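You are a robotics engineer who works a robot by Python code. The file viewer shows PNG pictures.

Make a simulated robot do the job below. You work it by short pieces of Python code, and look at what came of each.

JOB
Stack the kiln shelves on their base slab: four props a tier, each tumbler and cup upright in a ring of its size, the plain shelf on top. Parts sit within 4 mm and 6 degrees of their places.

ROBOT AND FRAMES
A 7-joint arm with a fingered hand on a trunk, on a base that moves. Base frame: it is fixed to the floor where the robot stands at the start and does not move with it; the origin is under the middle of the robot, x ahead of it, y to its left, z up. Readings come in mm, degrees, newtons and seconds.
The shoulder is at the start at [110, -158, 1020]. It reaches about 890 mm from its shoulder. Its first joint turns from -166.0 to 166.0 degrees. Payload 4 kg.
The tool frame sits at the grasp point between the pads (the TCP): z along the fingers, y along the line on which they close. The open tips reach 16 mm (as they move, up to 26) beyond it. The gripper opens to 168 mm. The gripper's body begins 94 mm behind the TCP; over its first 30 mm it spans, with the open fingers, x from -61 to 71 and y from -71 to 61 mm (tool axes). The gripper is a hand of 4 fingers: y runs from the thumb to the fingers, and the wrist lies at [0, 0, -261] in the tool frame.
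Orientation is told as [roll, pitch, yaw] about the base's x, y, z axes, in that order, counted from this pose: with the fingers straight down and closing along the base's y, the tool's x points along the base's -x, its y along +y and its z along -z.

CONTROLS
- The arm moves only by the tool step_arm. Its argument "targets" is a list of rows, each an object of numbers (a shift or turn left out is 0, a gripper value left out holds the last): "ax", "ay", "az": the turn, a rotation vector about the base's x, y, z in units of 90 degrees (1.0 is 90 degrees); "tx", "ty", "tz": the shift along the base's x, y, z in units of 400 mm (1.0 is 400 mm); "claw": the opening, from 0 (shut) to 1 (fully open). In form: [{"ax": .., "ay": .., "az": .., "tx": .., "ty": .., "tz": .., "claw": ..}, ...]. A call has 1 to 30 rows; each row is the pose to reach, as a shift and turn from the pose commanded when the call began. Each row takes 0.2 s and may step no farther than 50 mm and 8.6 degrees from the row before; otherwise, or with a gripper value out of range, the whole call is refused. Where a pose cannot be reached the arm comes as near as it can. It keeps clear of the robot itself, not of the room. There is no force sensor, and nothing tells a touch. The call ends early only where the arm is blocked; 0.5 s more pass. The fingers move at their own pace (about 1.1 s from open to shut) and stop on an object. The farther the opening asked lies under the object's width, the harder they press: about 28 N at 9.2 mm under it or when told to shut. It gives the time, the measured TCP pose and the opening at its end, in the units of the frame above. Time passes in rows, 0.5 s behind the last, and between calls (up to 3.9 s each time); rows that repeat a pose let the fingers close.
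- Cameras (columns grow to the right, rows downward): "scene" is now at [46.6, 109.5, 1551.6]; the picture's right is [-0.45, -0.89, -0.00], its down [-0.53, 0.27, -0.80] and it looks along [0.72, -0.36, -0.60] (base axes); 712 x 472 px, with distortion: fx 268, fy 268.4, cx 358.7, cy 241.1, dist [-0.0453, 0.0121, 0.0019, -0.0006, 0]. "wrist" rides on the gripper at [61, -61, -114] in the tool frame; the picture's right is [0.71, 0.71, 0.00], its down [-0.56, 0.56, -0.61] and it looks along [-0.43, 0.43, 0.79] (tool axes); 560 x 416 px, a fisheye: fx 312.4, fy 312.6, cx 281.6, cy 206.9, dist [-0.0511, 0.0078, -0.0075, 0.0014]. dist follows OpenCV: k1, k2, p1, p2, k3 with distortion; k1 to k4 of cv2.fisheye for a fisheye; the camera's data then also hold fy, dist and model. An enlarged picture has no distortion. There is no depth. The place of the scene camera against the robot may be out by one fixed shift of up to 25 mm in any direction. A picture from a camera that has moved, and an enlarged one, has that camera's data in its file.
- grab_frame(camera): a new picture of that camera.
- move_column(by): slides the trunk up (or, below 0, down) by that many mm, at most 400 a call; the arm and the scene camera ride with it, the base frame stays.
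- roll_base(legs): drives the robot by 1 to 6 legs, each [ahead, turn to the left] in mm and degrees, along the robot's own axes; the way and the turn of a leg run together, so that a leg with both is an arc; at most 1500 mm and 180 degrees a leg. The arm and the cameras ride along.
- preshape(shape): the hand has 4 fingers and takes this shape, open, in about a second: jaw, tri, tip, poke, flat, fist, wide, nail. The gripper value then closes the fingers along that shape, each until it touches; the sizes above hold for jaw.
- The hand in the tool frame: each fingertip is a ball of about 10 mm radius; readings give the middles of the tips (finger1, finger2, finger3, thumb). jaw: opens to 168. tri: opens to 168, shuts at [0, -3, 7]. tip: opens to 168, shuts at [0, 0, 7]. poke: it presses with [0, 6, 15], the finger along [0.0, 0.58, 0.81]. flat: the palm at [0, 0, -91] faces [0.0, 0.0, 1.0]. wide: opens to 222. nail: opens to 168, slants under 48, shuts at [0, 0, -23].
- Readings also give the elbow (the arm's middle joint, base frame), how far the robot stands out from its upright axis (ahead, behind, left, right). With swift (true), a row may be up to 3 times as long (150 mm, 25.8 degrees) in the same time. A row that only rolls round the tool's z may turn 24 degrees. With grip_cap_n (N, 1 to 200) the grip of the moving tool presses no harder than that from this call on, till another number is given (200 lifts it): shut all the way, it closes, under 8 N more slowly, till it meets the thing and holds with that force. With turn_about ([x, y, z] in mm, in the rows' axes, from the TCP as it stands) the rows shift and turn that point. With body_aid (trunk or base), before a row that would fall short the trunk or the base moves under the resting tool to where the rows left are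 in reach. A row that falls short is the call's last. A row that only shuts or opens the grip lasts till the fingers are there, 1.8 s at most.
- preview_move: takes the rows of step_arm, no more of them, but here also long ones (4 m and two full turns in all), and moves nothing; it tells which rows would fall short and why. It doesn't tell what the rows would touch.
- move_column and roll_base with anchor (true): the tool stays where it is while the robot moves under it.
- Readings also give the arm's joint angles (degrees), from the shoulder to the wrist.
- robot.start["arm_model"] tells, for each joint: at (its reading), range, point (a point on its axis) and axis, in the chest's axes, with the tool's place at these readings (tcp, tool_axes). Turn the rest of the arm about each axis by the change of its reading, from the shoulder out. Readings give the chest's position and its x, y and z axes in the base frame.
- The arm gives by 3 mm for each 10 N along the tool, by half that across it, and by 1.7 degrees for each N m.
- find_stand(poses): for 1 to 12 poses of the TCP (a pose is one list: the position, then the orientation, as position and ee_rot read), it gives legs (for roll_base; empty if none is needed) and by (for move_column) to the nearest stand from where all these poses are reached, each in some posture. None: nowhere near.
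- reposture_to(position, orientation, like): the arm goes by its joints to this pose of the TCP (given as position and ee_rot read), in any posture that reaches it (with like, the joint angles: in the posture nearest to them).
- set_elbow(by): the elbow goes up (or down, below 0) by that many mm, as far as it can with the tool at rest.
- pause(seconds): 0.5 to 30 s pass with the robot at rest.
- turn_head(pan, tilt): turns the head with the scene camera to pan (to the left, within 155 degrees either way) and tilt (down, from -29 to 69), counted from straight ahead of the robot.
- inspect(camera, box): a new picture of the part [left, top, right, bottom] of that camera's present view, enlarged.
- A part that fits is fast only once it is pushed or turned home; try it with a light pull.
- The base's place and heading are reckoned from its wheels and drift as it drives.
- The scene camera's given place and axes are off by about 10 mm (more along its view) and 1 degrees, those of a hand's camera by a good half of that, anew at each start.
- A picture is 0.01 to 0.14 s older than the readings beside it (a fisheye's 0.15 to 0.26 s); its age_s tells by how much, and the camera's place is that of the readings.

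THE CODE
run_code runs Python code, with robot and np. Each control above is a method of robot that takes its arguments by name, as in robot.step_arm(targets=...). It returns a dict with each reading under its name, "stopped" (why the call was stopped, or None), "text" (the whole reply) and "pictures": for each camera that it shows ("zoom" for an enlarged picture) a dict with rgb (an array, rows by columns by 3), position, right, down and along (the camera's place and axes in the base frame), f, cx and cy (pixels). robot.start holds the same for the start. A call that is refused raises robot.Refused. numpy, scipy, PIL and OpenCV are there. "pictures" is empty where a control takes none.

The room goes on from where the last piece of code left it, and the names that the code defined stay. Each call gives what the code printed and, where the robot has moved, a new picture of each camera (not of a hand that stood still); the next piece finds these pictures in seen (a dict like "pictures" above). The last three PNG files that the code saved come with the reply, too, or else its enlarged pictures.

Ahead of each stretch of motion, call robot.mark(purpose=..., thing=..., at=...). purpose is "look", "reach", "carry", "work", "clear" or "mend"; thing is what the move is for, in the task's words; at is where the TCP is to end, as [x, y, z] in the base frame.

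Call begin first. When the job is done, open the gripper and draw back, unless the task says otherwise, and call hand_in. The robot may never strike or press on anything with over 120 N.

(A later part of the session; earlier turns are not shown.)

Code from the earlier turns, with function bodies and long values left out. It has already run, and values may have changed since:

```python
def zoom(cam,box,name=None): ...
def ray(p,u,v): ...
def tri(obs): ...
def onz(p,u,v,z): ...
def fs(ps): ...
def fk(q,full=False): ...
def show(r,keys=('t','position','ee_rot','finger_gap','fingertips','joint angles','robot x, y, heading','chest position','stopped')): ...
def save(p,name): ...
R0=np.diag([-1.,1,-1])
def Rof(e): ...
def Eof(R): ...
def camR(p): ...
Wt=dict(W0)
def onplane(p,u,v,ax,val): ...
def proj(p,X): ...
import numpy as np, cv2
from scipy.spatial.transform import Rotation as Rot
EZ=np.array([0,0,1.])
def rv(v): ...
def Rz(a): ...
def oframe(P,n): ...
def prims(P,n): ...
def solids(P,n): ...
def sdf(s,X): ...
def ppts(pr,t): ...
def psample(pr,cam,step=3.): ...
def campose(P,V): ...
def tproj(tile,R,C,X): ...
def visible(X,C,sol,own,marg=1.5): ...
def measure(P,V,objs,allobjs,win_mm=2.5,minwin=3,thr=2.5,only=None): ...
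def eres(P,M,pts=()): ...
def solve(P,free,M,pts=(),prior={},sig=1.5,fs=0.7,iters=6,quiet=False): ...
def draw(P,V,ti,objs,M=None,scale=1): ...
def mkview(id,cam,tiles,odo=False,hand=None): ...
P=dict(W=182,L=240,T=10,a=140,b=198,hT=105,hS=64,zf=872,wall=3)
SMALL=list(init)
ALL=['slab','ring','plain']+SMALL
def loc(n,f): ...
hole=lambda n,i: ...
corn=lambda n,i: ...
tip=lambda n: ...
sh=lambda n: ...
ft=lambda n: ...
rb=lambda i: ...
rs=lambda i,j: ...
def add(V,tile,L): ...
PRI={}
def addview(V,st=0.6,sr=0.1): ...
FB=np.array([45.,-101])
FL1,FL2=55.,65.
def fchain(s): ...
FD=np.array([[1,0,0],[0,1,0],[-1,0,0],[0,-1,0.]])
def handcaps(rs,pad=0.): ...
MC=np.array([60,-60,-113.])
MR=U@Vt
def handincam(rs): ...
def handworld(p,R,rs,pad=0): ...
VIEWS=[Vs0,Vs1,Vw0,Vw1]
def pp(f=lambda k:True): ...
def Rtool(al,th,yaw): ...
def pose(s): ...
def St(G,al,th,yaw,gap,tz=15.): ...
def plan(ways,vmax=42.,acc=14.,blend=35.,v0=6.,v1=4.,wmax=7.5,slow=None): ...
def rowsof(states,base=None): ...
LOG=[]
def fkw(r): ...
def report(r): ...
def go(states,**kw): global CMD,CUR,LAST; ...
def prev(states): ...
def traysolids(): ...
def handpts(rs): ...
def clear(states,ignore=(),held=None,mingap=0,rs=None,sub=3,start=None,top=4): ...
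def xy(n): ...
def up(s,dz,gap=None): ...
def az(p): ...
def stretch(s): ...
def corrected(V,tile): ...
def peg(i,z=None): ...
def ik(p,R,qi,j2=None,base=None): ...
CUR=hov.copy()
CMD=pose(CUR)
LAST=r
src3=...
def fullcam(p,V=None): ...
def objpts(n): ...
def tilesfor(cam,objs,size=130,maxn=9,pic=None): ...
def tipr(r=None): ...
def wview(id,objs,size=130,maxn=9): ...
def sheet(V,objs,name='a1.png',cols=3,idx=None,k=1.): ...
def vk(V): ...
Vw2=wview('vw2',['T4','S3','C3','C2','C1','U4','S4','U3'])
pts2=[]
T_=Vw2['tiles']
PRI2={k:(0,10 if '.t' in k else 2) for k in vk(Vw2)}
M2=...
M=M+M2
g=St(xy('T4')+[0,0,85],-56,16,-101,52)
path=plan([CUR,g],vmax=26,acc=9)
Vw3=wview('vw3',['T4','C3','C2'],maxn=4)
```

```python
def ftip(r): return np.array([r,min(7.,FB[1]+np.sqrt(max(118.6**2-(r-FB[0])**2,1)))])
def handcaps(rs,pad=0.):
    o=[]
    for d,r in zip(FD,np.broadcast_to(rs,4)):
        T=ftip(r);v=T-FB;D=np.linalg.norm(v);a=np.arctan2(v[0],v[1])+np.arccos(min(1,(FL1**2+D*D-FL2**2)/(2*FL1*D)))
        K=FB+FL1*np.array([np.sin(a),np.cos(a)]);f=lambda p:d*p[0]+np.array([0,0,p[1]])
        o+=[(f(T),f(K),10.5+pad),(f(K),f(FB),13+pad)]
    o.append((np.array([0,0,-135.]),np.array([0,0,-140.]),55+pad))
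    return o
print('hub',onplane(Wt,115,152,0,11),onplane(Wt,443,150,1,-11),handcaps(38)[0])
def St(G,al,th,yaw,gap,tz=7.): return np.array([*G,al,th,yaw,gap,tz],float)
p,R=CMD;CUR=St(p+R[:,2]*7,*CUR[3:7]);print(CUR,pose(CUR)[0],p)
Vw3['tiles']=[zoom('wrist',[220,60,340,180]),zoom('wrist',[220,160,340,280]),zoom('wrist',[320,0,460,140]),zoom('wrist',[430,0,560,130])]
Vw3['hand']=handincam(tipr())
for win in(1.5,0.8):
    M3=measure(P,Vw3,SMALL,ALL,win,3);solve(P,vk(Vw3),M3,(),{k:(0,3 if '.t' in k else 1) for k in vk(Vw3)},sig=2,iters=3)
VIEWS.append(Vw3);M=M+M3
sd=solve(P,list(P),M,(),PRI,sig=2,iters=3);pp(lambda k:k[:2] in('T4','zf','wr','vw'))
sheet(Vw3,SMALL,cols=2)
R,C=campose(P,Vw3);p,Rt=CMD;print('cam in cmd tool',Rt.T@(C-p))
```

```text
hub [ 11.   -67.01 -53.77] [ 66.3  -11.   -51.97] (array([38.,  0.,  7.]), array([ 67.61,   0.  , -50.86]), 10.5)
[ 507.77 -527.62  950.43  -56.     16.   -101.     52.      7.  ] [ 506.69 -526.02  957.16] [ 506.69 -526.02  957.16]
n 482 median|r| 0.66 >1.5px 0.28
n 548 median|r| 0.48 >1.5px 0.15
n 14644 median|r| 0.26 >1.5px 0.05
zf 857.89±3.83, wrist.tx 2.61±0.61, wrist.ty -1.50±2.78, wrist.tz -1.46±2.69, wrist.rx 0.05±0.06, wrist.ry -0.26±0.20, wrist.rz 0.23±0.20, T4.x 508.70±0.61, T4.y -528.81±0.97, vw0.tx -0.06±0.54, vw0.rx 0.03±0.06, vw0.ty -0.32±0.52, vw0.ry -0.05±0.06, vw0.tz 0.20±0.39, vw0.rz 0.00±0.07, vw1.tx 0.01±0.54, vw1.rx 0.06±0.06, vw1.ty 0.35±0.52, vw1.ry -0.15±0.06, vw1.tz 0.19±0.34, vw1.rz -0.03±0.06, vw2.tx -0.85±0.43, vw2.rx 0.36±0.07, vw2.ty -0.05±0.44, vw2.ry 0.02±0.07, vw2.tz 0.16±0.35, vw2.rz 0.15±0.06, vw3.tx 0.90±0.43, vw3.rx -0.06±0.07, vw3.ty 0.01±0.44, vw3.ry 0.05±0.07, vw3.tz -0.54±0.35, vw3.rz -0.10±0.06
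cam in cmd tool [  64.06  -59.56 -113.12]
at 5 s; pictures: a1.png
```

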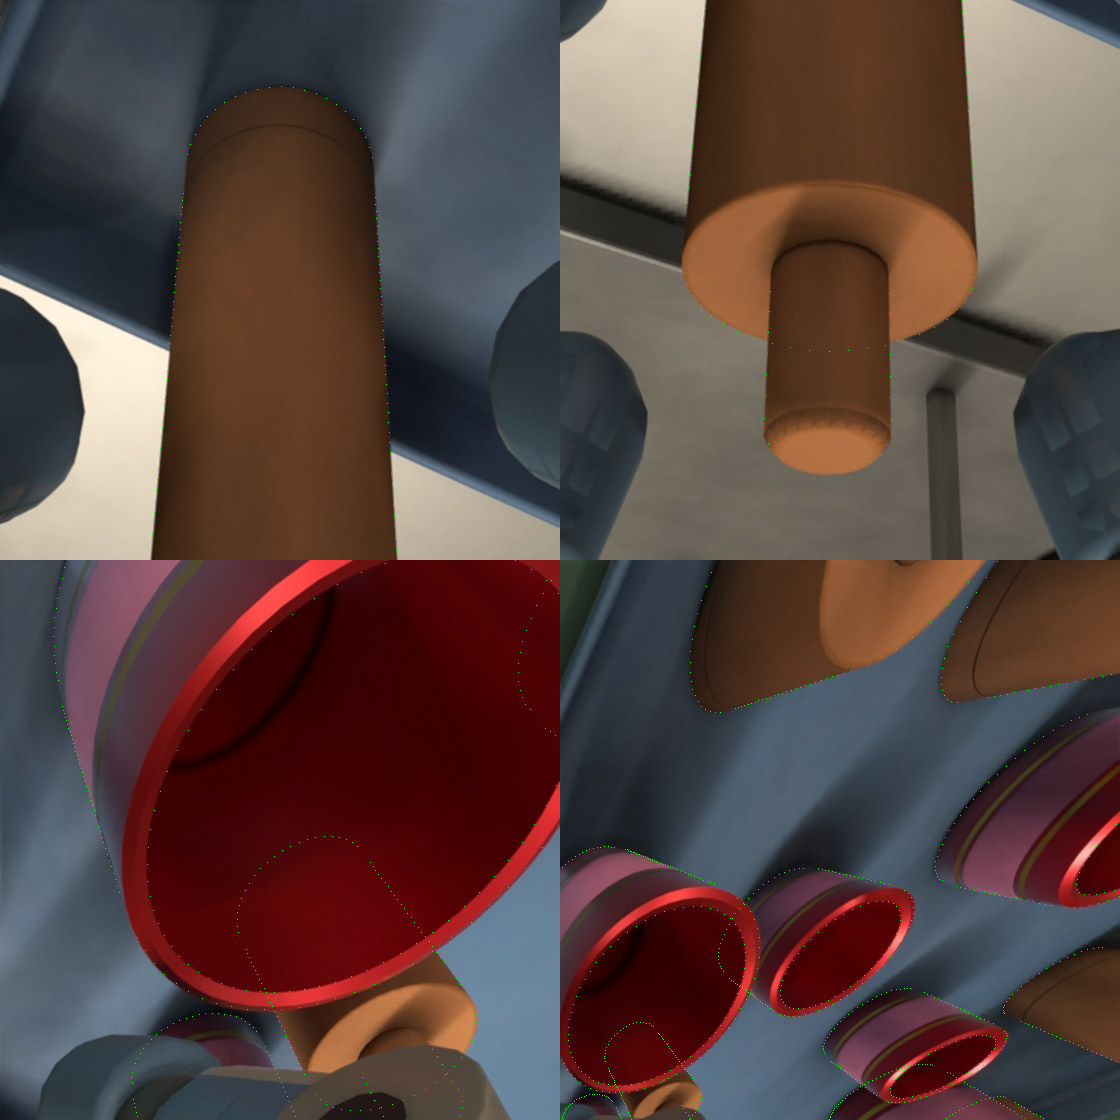

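```python
for V in(Vw2,Vw3):
    for a in 'xyz': PRI[V['id']+'.t'+a]=(0,0.8);PRI[V['id']+'.r'+a]=(0,0.2)
r=go([up(CUR,0,0)],grip_cap_n=12)
V4=mkview('vw4','wrist',[zoom('wrist',[220,60,340,180]),zoom('wrist',[220,160,340,280]),zoom('wrist',[320,0,460,140]),zoom('wrist',[430,0,560,130])],hand=handincam(tipr()));addview(V4,0.8,0.2)
for k in vk(V4): P[k]=P[k.replace('vw4','vw3')]
sheet(V4,SMALL,idx=[0,1])
```

```text
t 6.9 stopped None | cmd [ 506.69 -526.02  957.16] | read-cmd [-0.09 -0.48 -0.86] [-0.03  0.17 -0.  ] | fk-cmd [-0.96  0.19 -0.93] [-0.01  0.23  0.02]
   gap 26.2 [[22.0, 0.1, 6.1], [0.0, 22.9, 6.2], [-22.2, -0.3, 5.8], [0.3, -21.2, 5.8]] q [60.4, -0.3, 22.4, 99.7, -0.2, 42.0, -46.1] chest z 1100.1
   NOTE ["joints allow a turn about the tool's z of: [220.0, -130.0]"]
at 7 s; pictures: scene, wrist, a1.png
```

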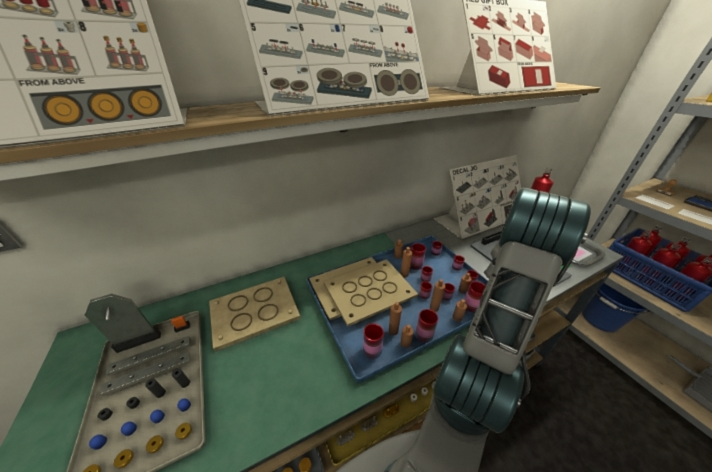

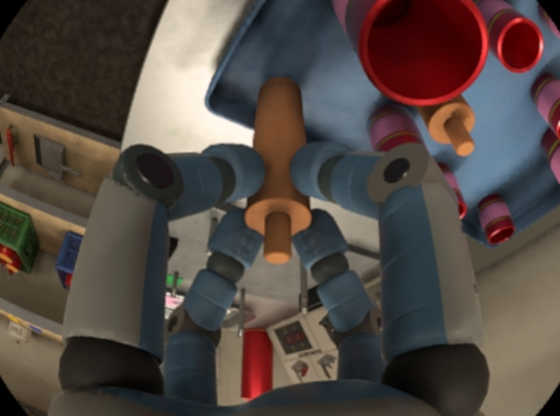

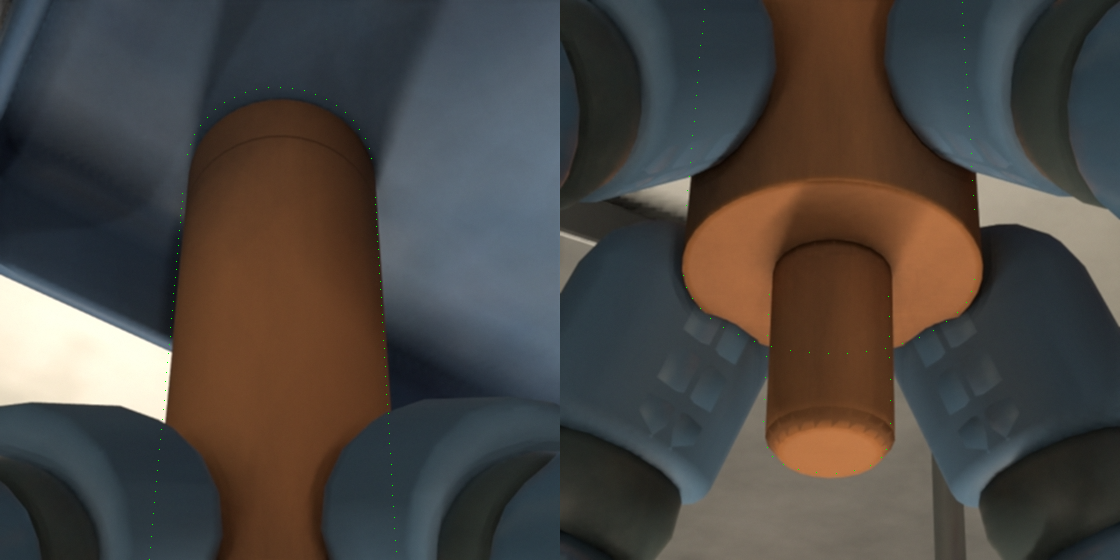

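```python
src4=r'''
def okeys(n): return [n+'.'+a for a in('x','y','z','rx','ry')]
def freeobj(n):
    P.setdefault(n+'.z',P['zf']);P.setdefault(n+'.rx',0.);P.setdefault(n+'.ry',0.)
def fitobj(V,n,wins=(2,1,0.5),st=3,sr=3,others=None,quiet=True,keys=None):
    global sd
    keys=keys or okeys(n)
    pr={k:(P[k],sr if k.split('.')[1] in('rx','ry','yaw') else st) for k in keys}
    for w in wins:
        Mo=[m for v in (V if isinstance(V,list) else [V]) for m in measure(P,v,[n],others or ALL,w,3)];sd=solve(P,keys,Mo,(),pr,sig=2,iters=4,quiet=quiet and w!=wins[-1])
    print('  ',', '.join(f'{k} {P[k]:.2f}±{sd[k]:.2f}' for k in keys));return Mo
def fitview(V,objs,wins=(3,1.5,0.7),st=2.,sr=0.25,only=None):
    global sd
    pr={k:(0,st if '.t' in k else sr) for k in vk(V)}
    for w in wins:
        Mo=measure(P,V,objs,ALL,w,3,only=only);sd=solve(P,vk(V),Mo,(),pr,sig=2,iters=4,quiet=w!=wins[-1])
    print('  ',', '.join(f'{k} {P[k]:.2f}±{sd[k]:.2f}' for k in vk(V)));return Mo
def relcam(V,n):
    R,C=campose(P,V);Ro,Co=oframe(P,n);return R.T@Ro,R.T@(Co-C)
def setrel(V,n,rel):
    R,C=campose(P,V);Ro=R@rel[0];Co=C+R@rel[1];z=Ro[:,2];ax=np.cross(EZ,z);a=np.degrees(np.arcsin(np.linalg.norm(ax)));ax=ax/max(np.linalg.norm(ax),1e-9)*a
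    P.update({n+'.x':Co[0],n+'.y':Co[1],n+'.z':Co[2],n+'.rx':ax[0],n+'.ry':ax[1]})
    if n+'.yaw' in P:
        Q=rv(ax).T@Ro;P[n+'.yaw']=np.degrees(np.arctan2(Q[1,0],Q[0,0]))
def camat(s):
    p,R=pose(s);V=dict(id='_',cam='wrist',R=R@MR,C=p+R@MC);t=corrected(V,seen['wrist']);return t
def rad(G,th,dyaw,gap,da=0):
    a=az(G)+da;return St(G,a,th,a+dyaw,gap)
'''
open('vislib2.py','w').write(src4);exec(src4)
P0=dict(P)
Mv=fitview(V4,[n for n in SMALL if n!='T4'],wins=(1,0.6),st=0.8)
freeobj('T4');Mo=fitobj(V4,'T4');REL=relcam(V4,'T4');print('floor',P['zf'],'grip',CUR[:3]-xy('T4'))
sheet(V4,SMALL,idx=[0,1])
gh=CUR[2]-P['T4.z']
hov=rad(peg(0)+[0,0,gh+22],16,-45,0)
ways=[CUR,up(CUR,105),rad([600,-400,1092],16,-45,0),rad([740,-80,1075],16,-45,0),up(hov,12)-[8,25,0,1,0,1,0,0],hov]
path=plan(ways,vmax=46,blend=[45,80,120,25]);print(len(path),clear(path,held=('T4',gh),mingap=26),max(map(stretch,path)))
prev(path)
c=camat(hov);print([proj(c,f(P)).round().tolist() for f in [hole('slab',0),corn('slab',0),rb(0),rb(1),hole('slab',1),hole('slab',3)]])
```

```text
n 472 median|r| 0.42 >1.5px 0.12
   vw4.tx 0.28±0.11, vw4.ty -0.63±0.13, vw4.tz -1.05±0.13, vw4.rx -0.04±0.05, vw4.ry 0.04±0.04, vw4.rz -0.11±0.02
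n 68 median|r| 0.21 >1.5px 0.09
   T4.x 509.29±0.11, T4.y -530.47±0.16, T4.z 858.34±0.32, T4.rx -1.11±0.23, T4.ry -0.81±0.15
floor 857.8936698904984 grip [-1.52  2.85 92.09]
26 [('~rim', 5.6), ('~slab', 22.0), ('U3', 31.1), ('~U3', 35.2)] 533.6122510967004
preview: every row is in reach | fingertips at the last pose, as now bent (base frame): [[827.0, 326.0, 984.0], [855.0, 339.0, 993.0], [867.0, 310.0, 993.0], [841.0, 299.0, 984.0]]
[[[279.0, 81.0]], [[295.0, 107.0]], [[210.0, 16.0]], [[106.0, -0.0]], [[39.0, 36.0]], [[370.0, -89.0]]]
at 7 s; pictures: scene, wrist, a1.png
```

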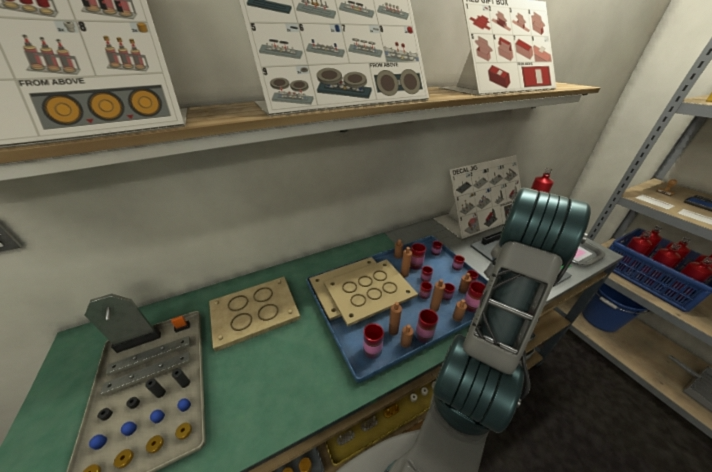

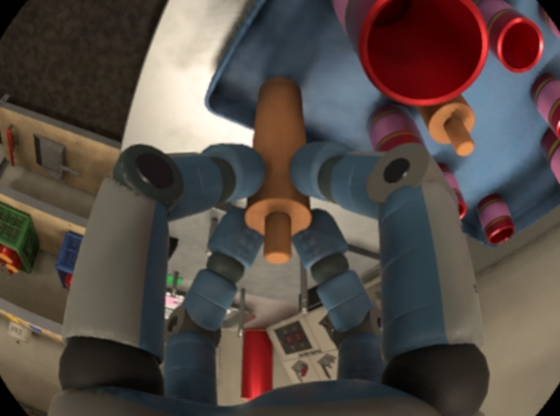

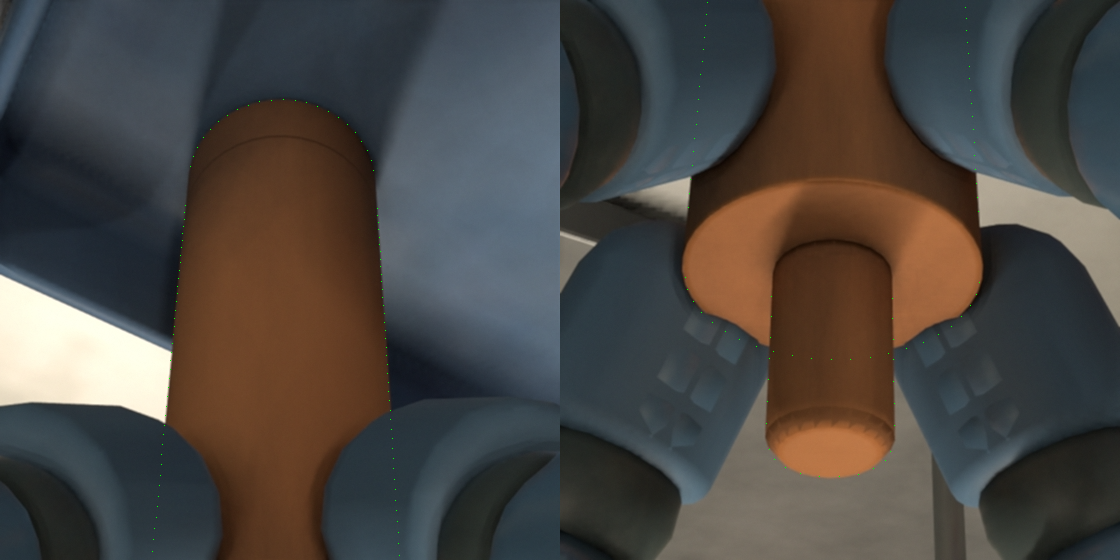

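```python
robot.mark(purpose='carry',thing='tall prop',at=pose(up(hov,-22))[0].round(1).tolist())
r=go(path)
def ptiles(): return [zoom('wrist',[220,50,340,170]),zoom('wrist',[220,160,340,280])]
def newview(id,tiles,st=0.8,sr=0.2):
    V=mkview(id,'wrist',tiles,hand=handincam(tipr()));V['state']=CUR.copy();V['rd']=LOG[-1][1];addview(V,st,sr);return V
V5=newview('vw5',ptiles()+[zoom('wrist',[130,0,270,140]),zoom('wrist',[10,0,150,140]),zoom('wrist',[270,0,410,140])])
setrel(V5,'T4',REL);sheet(V5,['slab','T4'])
```

```text
t 12.6 stopped None | cmd [845.75 317.43 994.02] | read-cmd [-0.05  0.27  0.18] [ 0.21  0.17 -0.25] | fk-cmd [-0.22 -0.54  0.56] [ 0.24  0.13 -0.24]
   gap 25.3 [[22.0, 0.1, 6.1], [0.3, 22.0, 6.6], [-22.2, -0.3, 5.8], [0.3, -21.2, 5.8]] q [-11.0, -14.2, 51.3, 44.0, 2.1, 68.7, -43.3] chest z 1100.1
   NOTE ["joints allow a turn about the tool's z of: [210.0, -120.0]"]
at 13 s; pictures: scene, wrist, a1.png
```

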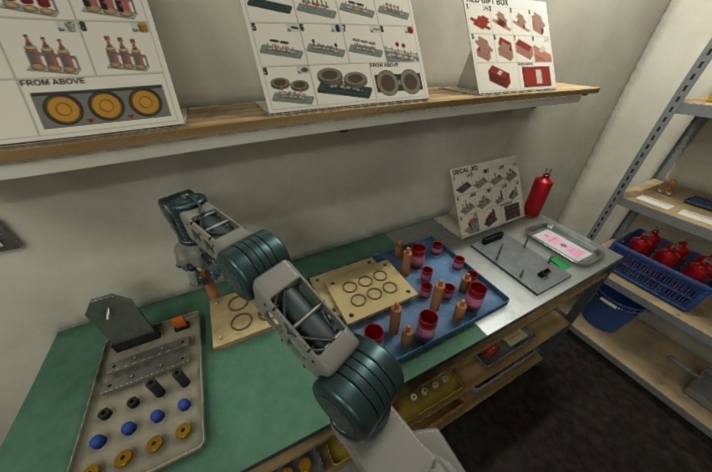

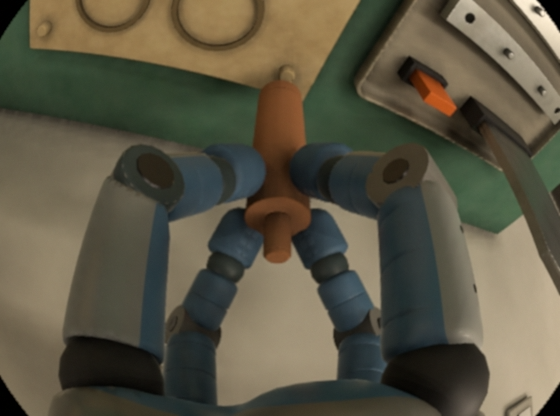

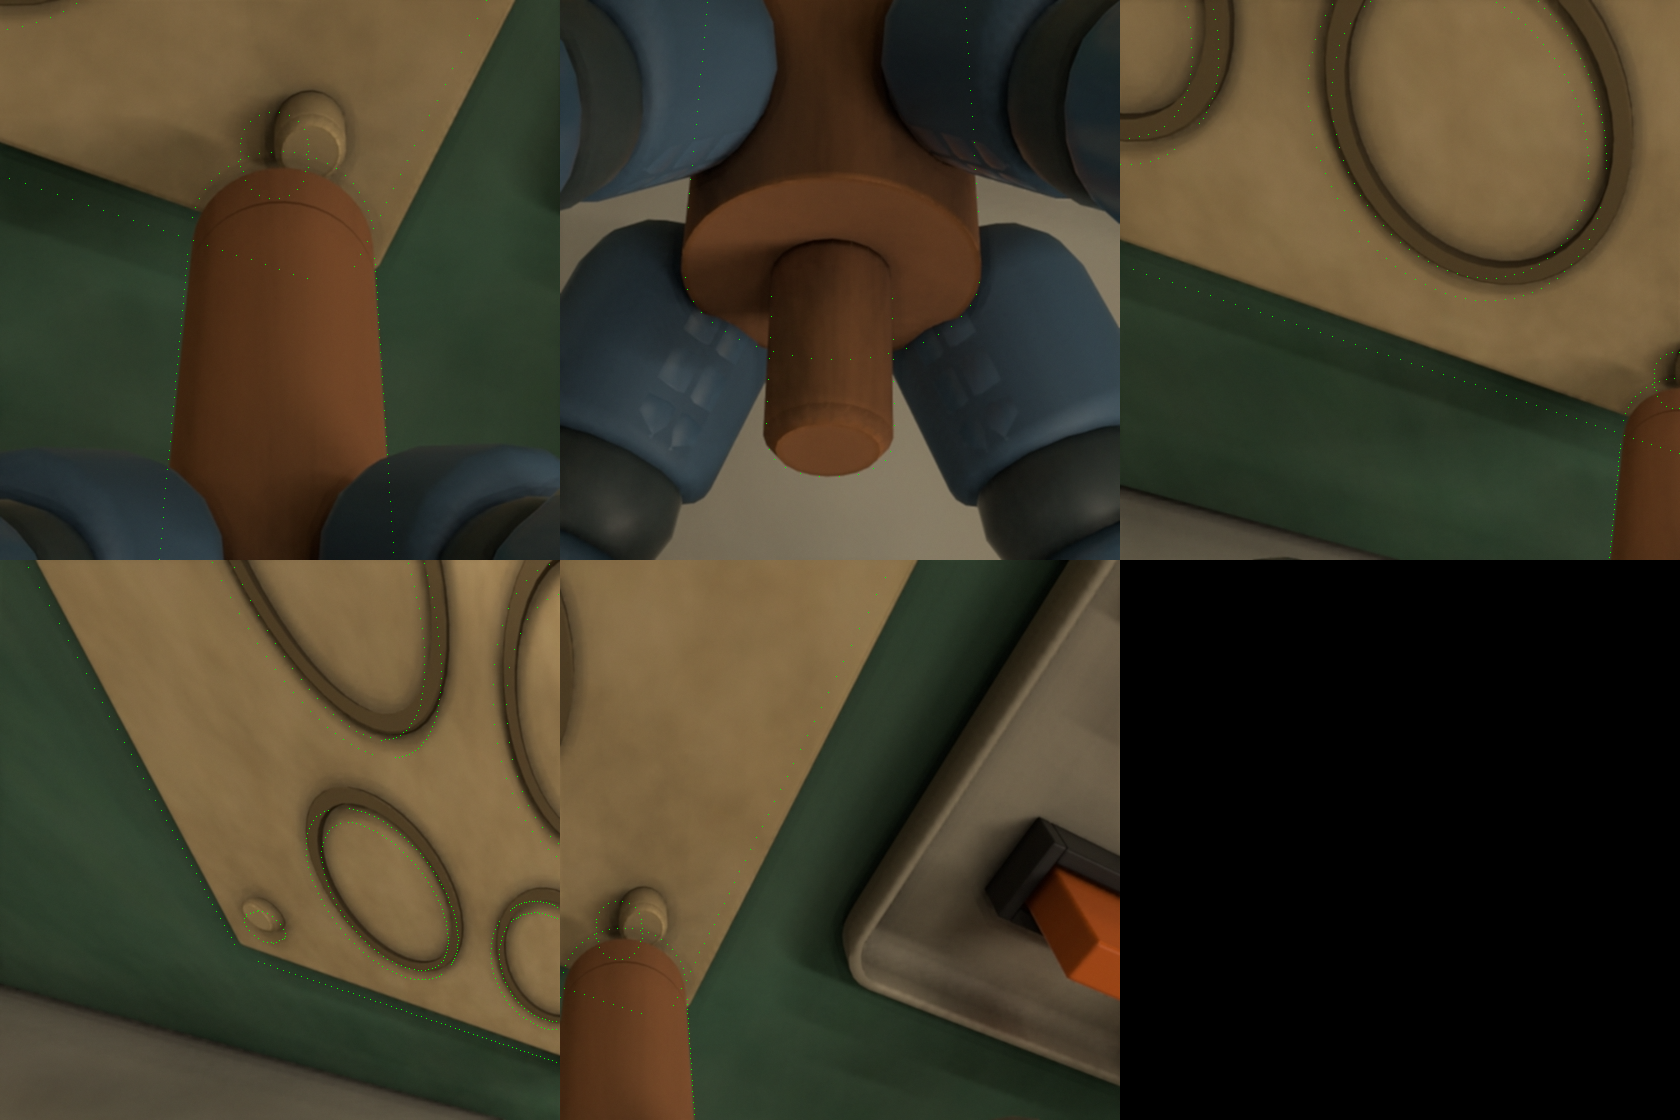

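```python
def ptfit(V,L,st=10,sr=0.3):
    p=[(V,V['tiles'][ti],fn,np.array([u,v],float)) for ti,fn,u,v in L]
    solve(P,vk(V),[],p,{k:(0,st if '.t' in k else sr) for k in vk(V)},fs=3)
ptfit(V5,[(0,hole('slab',0),309,153),(3,hole('slab',1),258,355),(3,corn('slab',1),240,384),(3,rb(1),384,320)])
setrel(V5,'T4',REL)
M5=fitview(V5,['slab'],wins=(1.5,1,0.6),st=10,sr=0.3)
setrel(V5,'T4',REL);Mo=fitobj(V5,'T4',wins=(1,0.5));REL5=relcam(V5,'T4');print('rel change',REL5[1]-REL[1])
print('prop bottom - peg',xy('T4')-peg(0))
PB=dict(P0)
def ba(newV=(),newM=(),it=3):
    global M,sd
    for V in newV:
        for k in vk(V): PB[k]=P[k]
    M=M+list(newM)
    sd=solve(PB,[k for k in PB if k[:2]!='vw' or any(m['V']['id']==k.split('.')[0] for m in M)],M,(),PRI,sig=2,iters=it)
    for k,v in PB.items():
        if k.split('.')[0] not in MOVED: P[k]=v
MOVED={'T4'}
ba([V4,V5],Mv+M5)
pp(lambda k:k[0] not in 'TSUC')
setrel(V5,'T4',REL5);print('prop bottom - peg',xy('T4')-peg(0),P['T4.rx'],P['T4.ry'])
sheet(V5,['slab','T4'],idx=[0,2,3])
Vs5=mkview('vs5','scene',[zoom('scene',[160,250,280,330])]);save(draw(P,Vs5,0,['slab','T4']),'a2.png')
```

```text
n 8 median|r| 0.92 >1.5px 0.25
n 418 median|r| 0.61 >1.5px 0.17
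   vw5.tx 6.26±0.65, vw5.ty -2.42±0.38, vw5.tz -1.91±0.28, vw5.rx -0.27±0.09, vw5.ry -0.18±0.17, vw5.rz 0.08±0.06
n 65 median|r| 0.2 >1.5px 0.15
   T4.x 857.94±0.24, T4.y 318.23±0.11, T4.z 897.02±0.36, T4.rx 1.69±0.13, T4.ry -2.48±0.29
rel change [0.19 1.77 2.09]
prop bottom - peg [10.44 -0.   23.83]
n 15534 median|r| 0.28 >1.5px 0.06
W 189.96±0.15, L 249.80±0.16, a 144.05±0.15, b 203.95±0.15, hT 105.27±0.22, hS 60.38±0.23, zf 856.64±3.20, wall 3.34±0.03, slab.t 18.24±0.15, peg.h 8.22±0.28, peg.r 5.78±0.09, hole.r 7.15±0.07, ring.h 3.93±0.09, rb.dx 80.13±0.10, rb.dy 80.10±0.09, rb.ro 31.16±0.05, rb.ri 27.52±0.05, rs.dx 62.02±0.10, rs.dy 57.96±0.07, rs.ro 24.11±0.06, rs.ri 20.42±0.06, prop.r 14.95±0.02, pin.r 5.96±0.04, pin.h 18.78±0.15, bev.b 0.05±0.06, bev.c 0.58±0.06, tum.h 87.90±0.20, tum.r 26.17±0.03, cup.h 45.72±0.18, cup.r 19.17±0.03, slab.x 774.65±0.90, slab.y 215.98±0.89, slab.z 872.14±3.20, slab.yaw 3.14±0.09, ring.x 684.92±0.54, ring.y -150.27±0.80, ring.z 894.07±3.19, ring.yaw 3.39±0.08, plain.x 733.62±0.60, plain.y -111.18±0.84, plain.z 882.13±3.19, plain.yaw 3.40±0.09, odo.x 0.70±0.64, odo.y -0.82±0.64, odo.yaw -0.14±0.07, scene.tx -6.97±1.03, scene.ty 11.66±2.43, scene.tz -5.41±2.13, scene.rx -0.28±0.08, scene.ry -0.24±0.10, scene.rz 0.17±0.09, wrist.tx 2.60±0.57, wrist.ty -2.94±2.32, wrist.tz -0.48±2.18, wrist.rx -0.01±0.06, wrist.ry 0.03±0.08, wrist.rz -0.14±0.08, vs0.tx 0.14±0.54, vs0.rx 0.01±0.07, vs0.ty 0.27±0.52, vs0.ry 0.01±0.07, vs0.tz 0.01±0.46, vs0.rz 0.02±0.08, vs1.tx -0.14±0.54, vs1.rx -0.00±0.07, vs1.ty -0.26±0.52, vs1.ry -0.00±0.07, vs1.tz -0.02±0.46, vs1.rz -0.02±0.08, vw0.tx -0.08±0.54, vw0.rx 0.00±0.06, vw0.ty -0.40±0.52, vw0.ry -0.03±0.06, vw0.tz 0.32±0.39, vw0.rz 0.02±0.07, vw1.tx -0.08±0.54, vw1.rx 0.03±0.06, vw1.ty 0.39±0.49, vw1.ry -0.12±0.06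, vw1.tz 0.39±0.34, vw1.rz -0.01±0.06, vw2.tx -0.97±0.48, vw2.rx 0.55±0.08, vw2.ty -0.03±0.48, vw2.ry -0.06±0.07, vw2.tz 0.55±0.36, vw2.rz 0.18±0.07, vw3.tx 0.82±0.47, vw3.rx 0.06±0.07, vw3.ty 0.25±0.47, vw3.ry -0.01±0.07, vw3.tz -0.08±0.33, vw3.rz -0.07±0.07, vw4.tx 0.16±0.47, vw4.rx 0.07±0.08, vw4.ty -0.37±0.47, vw4.ry -0.04±0.07, vw4.tz -0.59±0.34, vw4.rz -0.08±0.07, vw5.tx 0.28±0.76, vw5.rx -0.13±0.10, vw5.ty 0.15±0.68, vw5.ry -0.07±0.14, vw5.tz -1.11±0.43, vw5.rz 0.07±0.08
prop bottom - peg [10.55  0.04 23.98] 1.7537533717878249 -2.466769831218261
at 13 s; pictures: a1.png, a2.png
```

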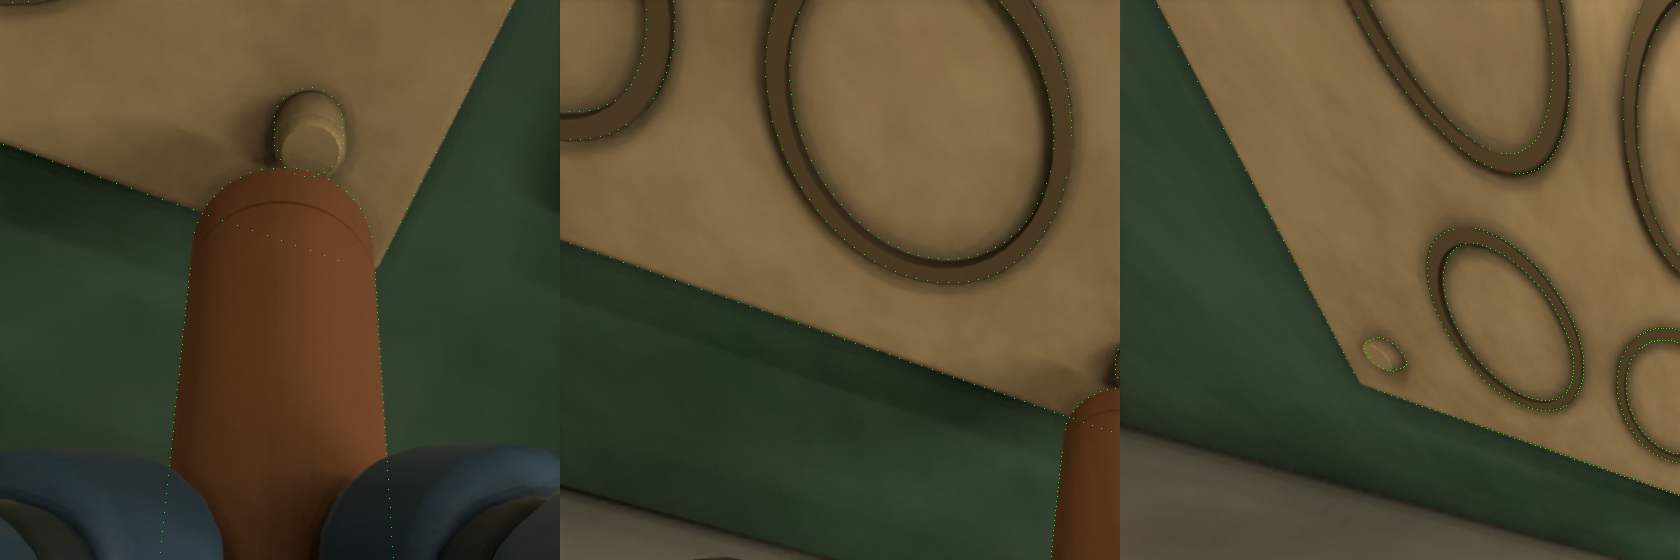

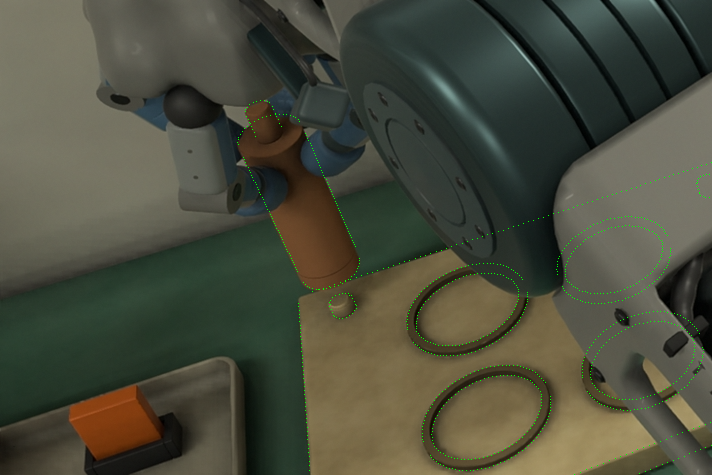

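```python
src5=r'''
def tostate(p,R,gap,ref):
    z=R[:,2];th=np.degrees(np.arccos(np.clip(-z[2],-1,1)));al=np.degrees(np.arctan2(z[1],z[0])) if th>1e-4 else ref[3]
    while al-ref[3]>90: al-=180;th=-th
    while al-ref[3]<-90: al+=180;th=-th
    Q=Rtool(al,th,0)@R0;Y=Q.T@R@R0;yaw=np.degrees(np.arctan2(Y[1,0],Y[0,0]));yaw+=360*np.round((ref[5]-yaw)/360)
    return St(p+z*7,al,th,yaw,gap)
def aim(n,target,k=1.,yaw=None):
    """state that puts held n upright with its origin at target"""
    p,R=CMD;Q=rv(-k*np.array([P[n+'.rx'],P[n+'.ry'],0]))
    if yaw is not None: Q=Rz(yaw-P[n+'.yaw'])@Q
    return tostate(np.array(target)+Q@(p-xy(n)),Q@R,CUR[6],CUR)
def lerp(a,b,t):
    (p,R),(q,Q)=pose(a),pose(b)
    return tostate(p+(q-p)*t,Rot.from_rotvec(Rot.from_matrix(Q@R.T).as_rotvec()*t).as_matrix()@R,a[6]+(b[6]-a[6])*t,a)
'''
open('movelib2.py','w').write(src5);exec(src5)
tgt=aim('T4',peg(0));print(CUR,tgt,stretch(up(tgt,12)))
path=np.array([lerp(CUR,up(tgt,12),t) for t in(0.4,0.8,1)]);prev(path)
r=go(path)
V6=newview('vw6',ptiles()+[zoom('wrist',[130,0,270,140]),zoom('wrist',[10,0,150,140]),zoom('wrist',[270,0,410,140])])
setrel(V6,'T4',REL5);M6=fitview(V6,['slab'],wins=(2,1,0.6),st=1.5);setrel(V6,'T4',REL5);Mo=fitobj(V6,'T4',wins=(1,0.5));REL6=relcam(V6,'T4')
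print('rel change',REL6[1]-REL5[1],'prop bottom - peg',xy('T4')-peg(0))
sheet(V6,['slab','T4'],idx=[0,1,2])
Vs=mkview('vs_','scene',[zoom('scene',[160,250,280,330])]);save(draw(P,Vs,0,['slab','T4']),'a2.png')
```

```text
[847.5  318.24 987.29  24.61  16.   -20.39   0.     7.  ] [840.89 320.99 963.46  22.17  13.04 -20.31   0.     7.  ] 539.7552961538322
preview: every row is in reach | fingertips at the last pose, as now bent (base frame): [[820.0, 329.0, 973.0], [848.0, 341.0, 980.0], [861.0, 313.0, 980.0], [834.0, 301.0, 973.0]]
t 13.5 stopped None | cmd [839.42 320.39 982.28] | read-cmd [ 0.58 -1.59  1.82] [ 0.19 -0.1   0.09] | fk-cmd [0.53 0.07 0.73] [ 0.07 -0.02  0.06]
   gap 25.3 [[22.0, 0.1, 6.1], [0.3, 22.0, 6.6], [-22.2, -0.3, 5.8], [0.3, -21.2, 5.8]] q [-13.7, -11.9, 54.9, 39.1, 4.6, 72.9, -45.8] chest z 1100.1
   NOTE ["joints allow a turn about the tool's z of: [250.0, -120.0]"]
n 431 median|r| 0.54 >1.5px 0.11
   vw6.tx -0.19±0.49, vw6.ty 1.48±0.33, vw6.tz 1.54±0.21, vw6.rx -0.03±0.08, vw6.ry -0.34±0.13, vw6.rz -0.05±0.05
n 67 median|r| 0.2 >1.5px 0.07
   T4.x 843.39±0.19, T4.y 322.25±0.10, T4.z 886.35±0.36, T4.rx 0.01±0.12, T4.ry -0.68±0.26
rel change [-0.01  0.13  0.04] prop bottom - peg [ 2.42  0.49 14.21]
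at 13 s; pictures: scene, wrist, a1.png, a2.png
```

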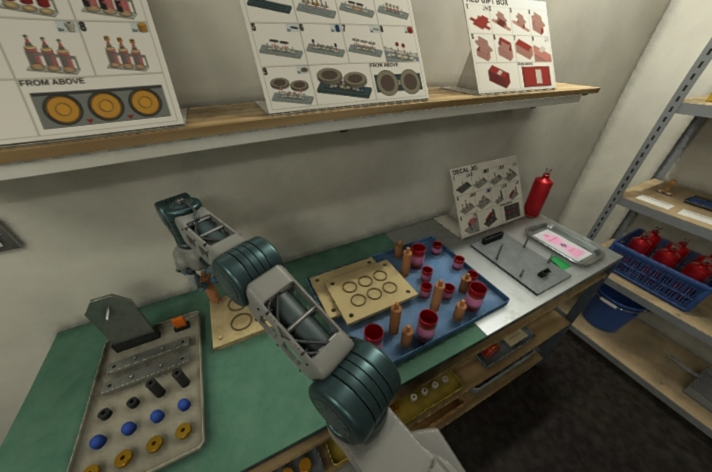

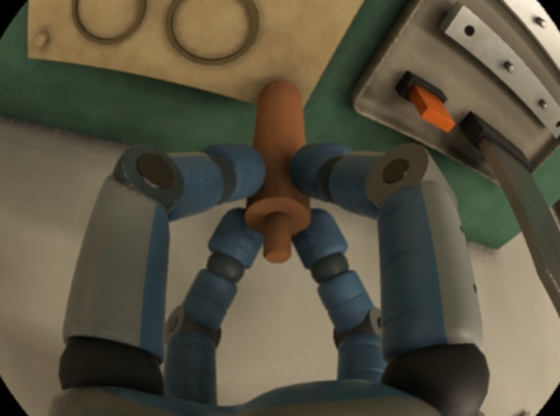

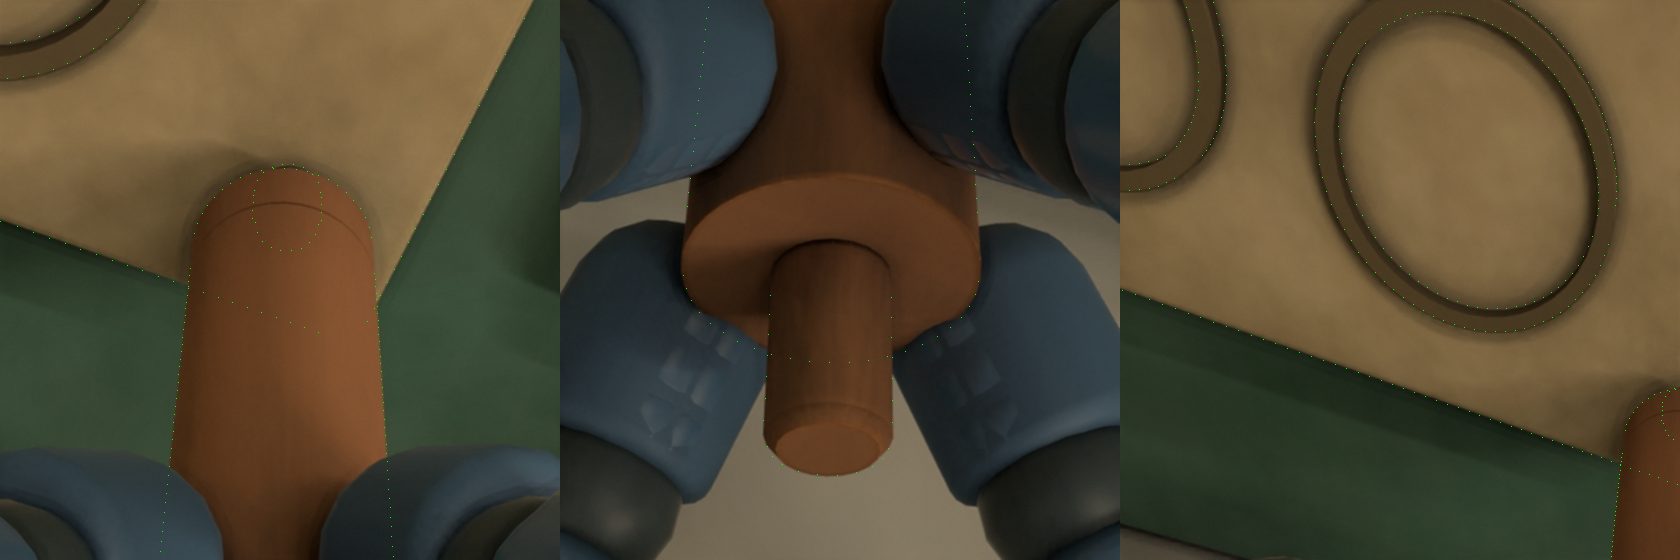

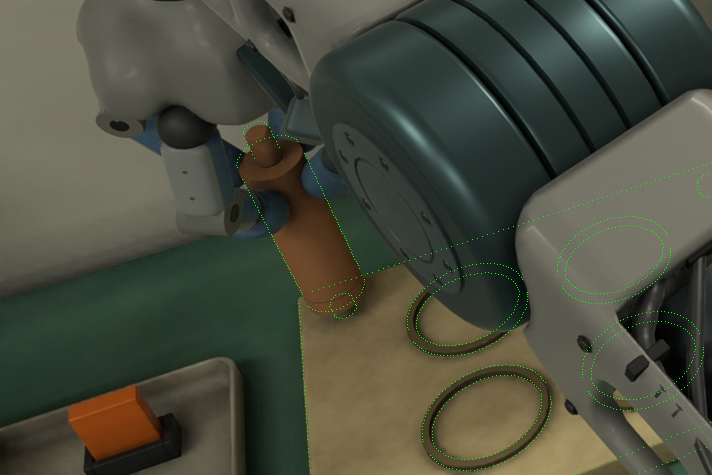

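```python
V7=newview('vw7',ptiles()+[zoom('wrist',[130,0,270,140]),zoom('wrist',[10,0,150,140]),zoom('wrist',[270,0,410,140])])
print(V7['C']-V6['C'],[t['age_s'] for t in V7['tiles']])
setrel(V7,'T4',REL6);M7=fitview(V7,['slab'],wins=(2,1,0.6),st=1.5);setrel(V7,'T4',REL6);Mo=fitobj(V7,'T4',wins=(1,0.5));REL7=relcam(V7,'T4')
print('rel change',REL7[1]-REL6[1],'prop bottom - peg',xy('T4')-peg(0))
sheet(V7,['slab','T4'],idx=[0,1,2])
Vs=mkview('vs_','scene',[zoom('scene',[160,250,280,330])]);save(draw(P,Vs,0,['slab','T4']),'a2.png')
print(robot.grab_frame(camera='wrist')['text'])
```

```text
[0. 0. 0.] [0.233, 0.233, 0.233, 0.233, 0.233]
n 430 median|r| 0.53 >1.5px 0.11
   vw7.tx -0.17±0.49, vw7.ty 1.47±0.33, vw7.tz 1.55±0.21, vw7.rx -0.02±0.08, vw7.ry -0.33±0.13, vw7.rz -0.05±0.05
n 68 median|r| 0.2 >1.5px 0.09
   T4.x 843.40±0.19, T4.y 322.25±0.10, T4.z 886.34±0.35, T4.rx 0.01±0.12, T4.ry -0.66±0.25
rel change [ 0.   -0.01  0.01] prop bottom - peg [ 2.43  0.5  14.2 ]
taken
at 13 s; pictures: a1.png, a2.png
```

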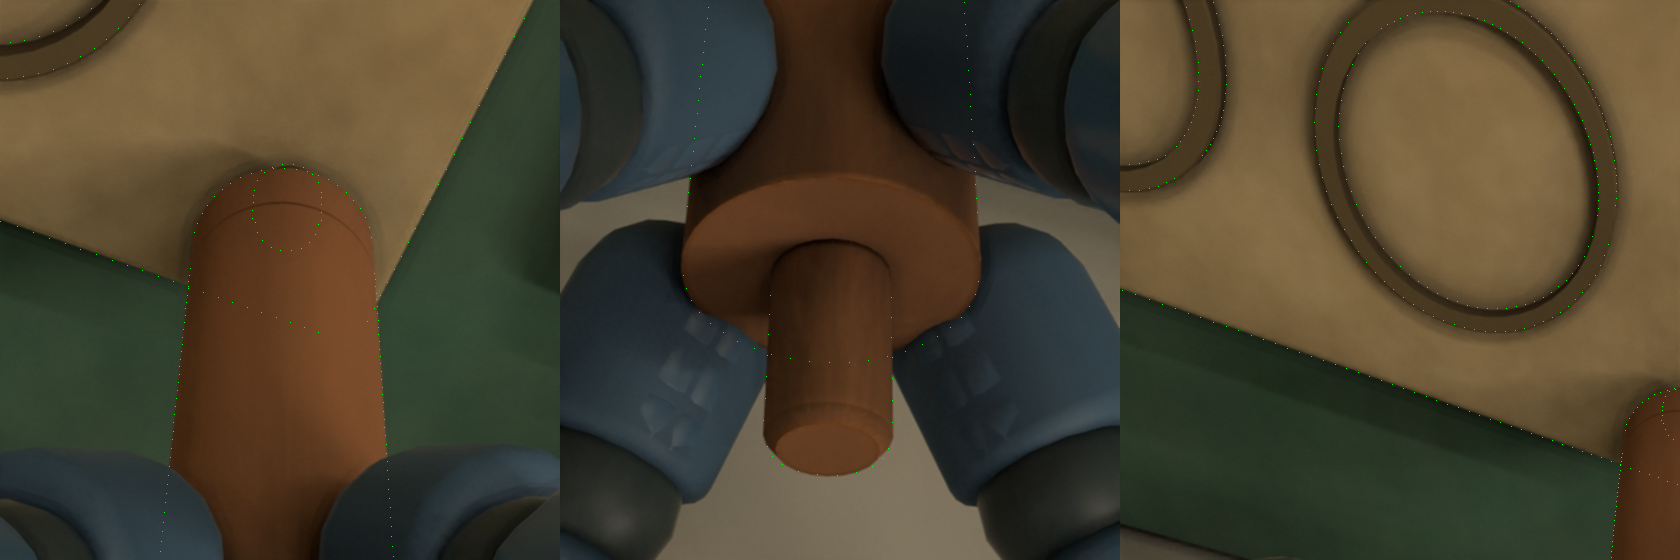

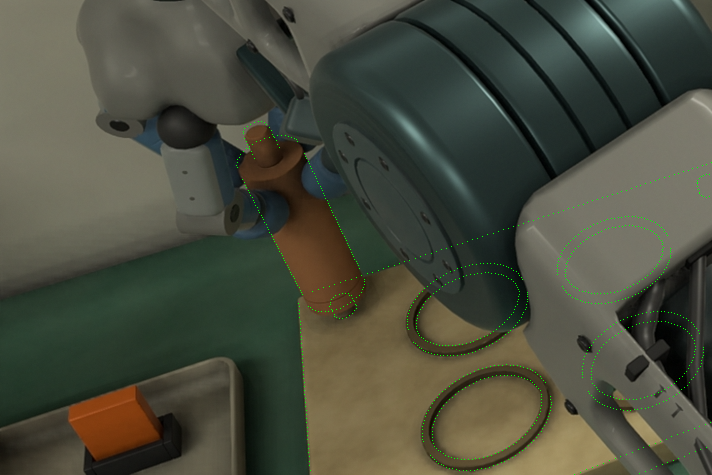

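```python
r=robot.pause(seconds=0.5);LAST=r;LOG.append((CUR.copy(),{k:v for k,v in r.items() if k!='pictures'}));report(r)
V7=newview('vw7',ptiles()+[zoom('wrist',[130,0,270,140]),zoom('wrist',[10,0,150,140]),zoom('wrist',[270,0,410,140])])
print(V7['C']-V6['C'],[t['age_s'] for t in V7['tiles']])
setrel(V7,'T4',REL6);M7=fitview(V7,['slab'],wins=(2,1,0.6),st=1.5);setrel(V7,'T4',REL6);Mo=fitobj(V7,'T4',wins=(1,0.5));REL7=relcam(V7,'T4')
print('rel change',REL7[1]-REL6[1],'prop bottom - peg',xy('T4')-peg(0))
sheet(V7,['slab','T4'],idx=[0,1,2])
Vs=mkview('vs_','scene',[zoom('scene',[160,250,280,330])]);save(draw(P,Vs,0,['slab','T4']),'a2.png')
```

```text
t 14.0 stopped None | cmd [839.42 320.39 982.28] | read-cmd [ 0.48 -1.49  2.12] [ 0.19 -0.1   0.09] | fk-cmd [0.94 0.36 2.  ] [ 0.16 -0.21  0.06]
   gap 25.3 [[22.0, 0.1, 6.1], [0.3, 22.0, 6.6], [-22.2, -0.3, 5.8], [0.3, -21.2, 5.8]] q [-13.7, -11.9, 54.8, 39.1, 4.6, 72.8, -45.8] chest z 1100.1
[-0.2  0.1  0.2] [0.244, 0.244, 0.244, 0.244, 0.244]
n 439 median|r| 0.5 >1.5px 0.08
   vw7.tx -0.45±0.46, vw7.ty 1.09±0.34, vw7.tz 0.22±0.22, vw7.rx -0.04±0.08, vw7.ry -0.19±0.12, vw7.rz -0.03±0.05
n 67 median|r| 0.18 >1.5px 0.09
   T4.x 842.59±0.20, T4.y 321.99±0.11, T4.z 885.04±0.36, T4.rx 0.00±0.12, T4.ry -0.59±0.26
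rel change [-0.02  0.01  0.01] prop bottom - peg [ 1.62  0.24 12.9 ]
at 14 s; pictures: scene, wrist, a1.png, a2.png
```

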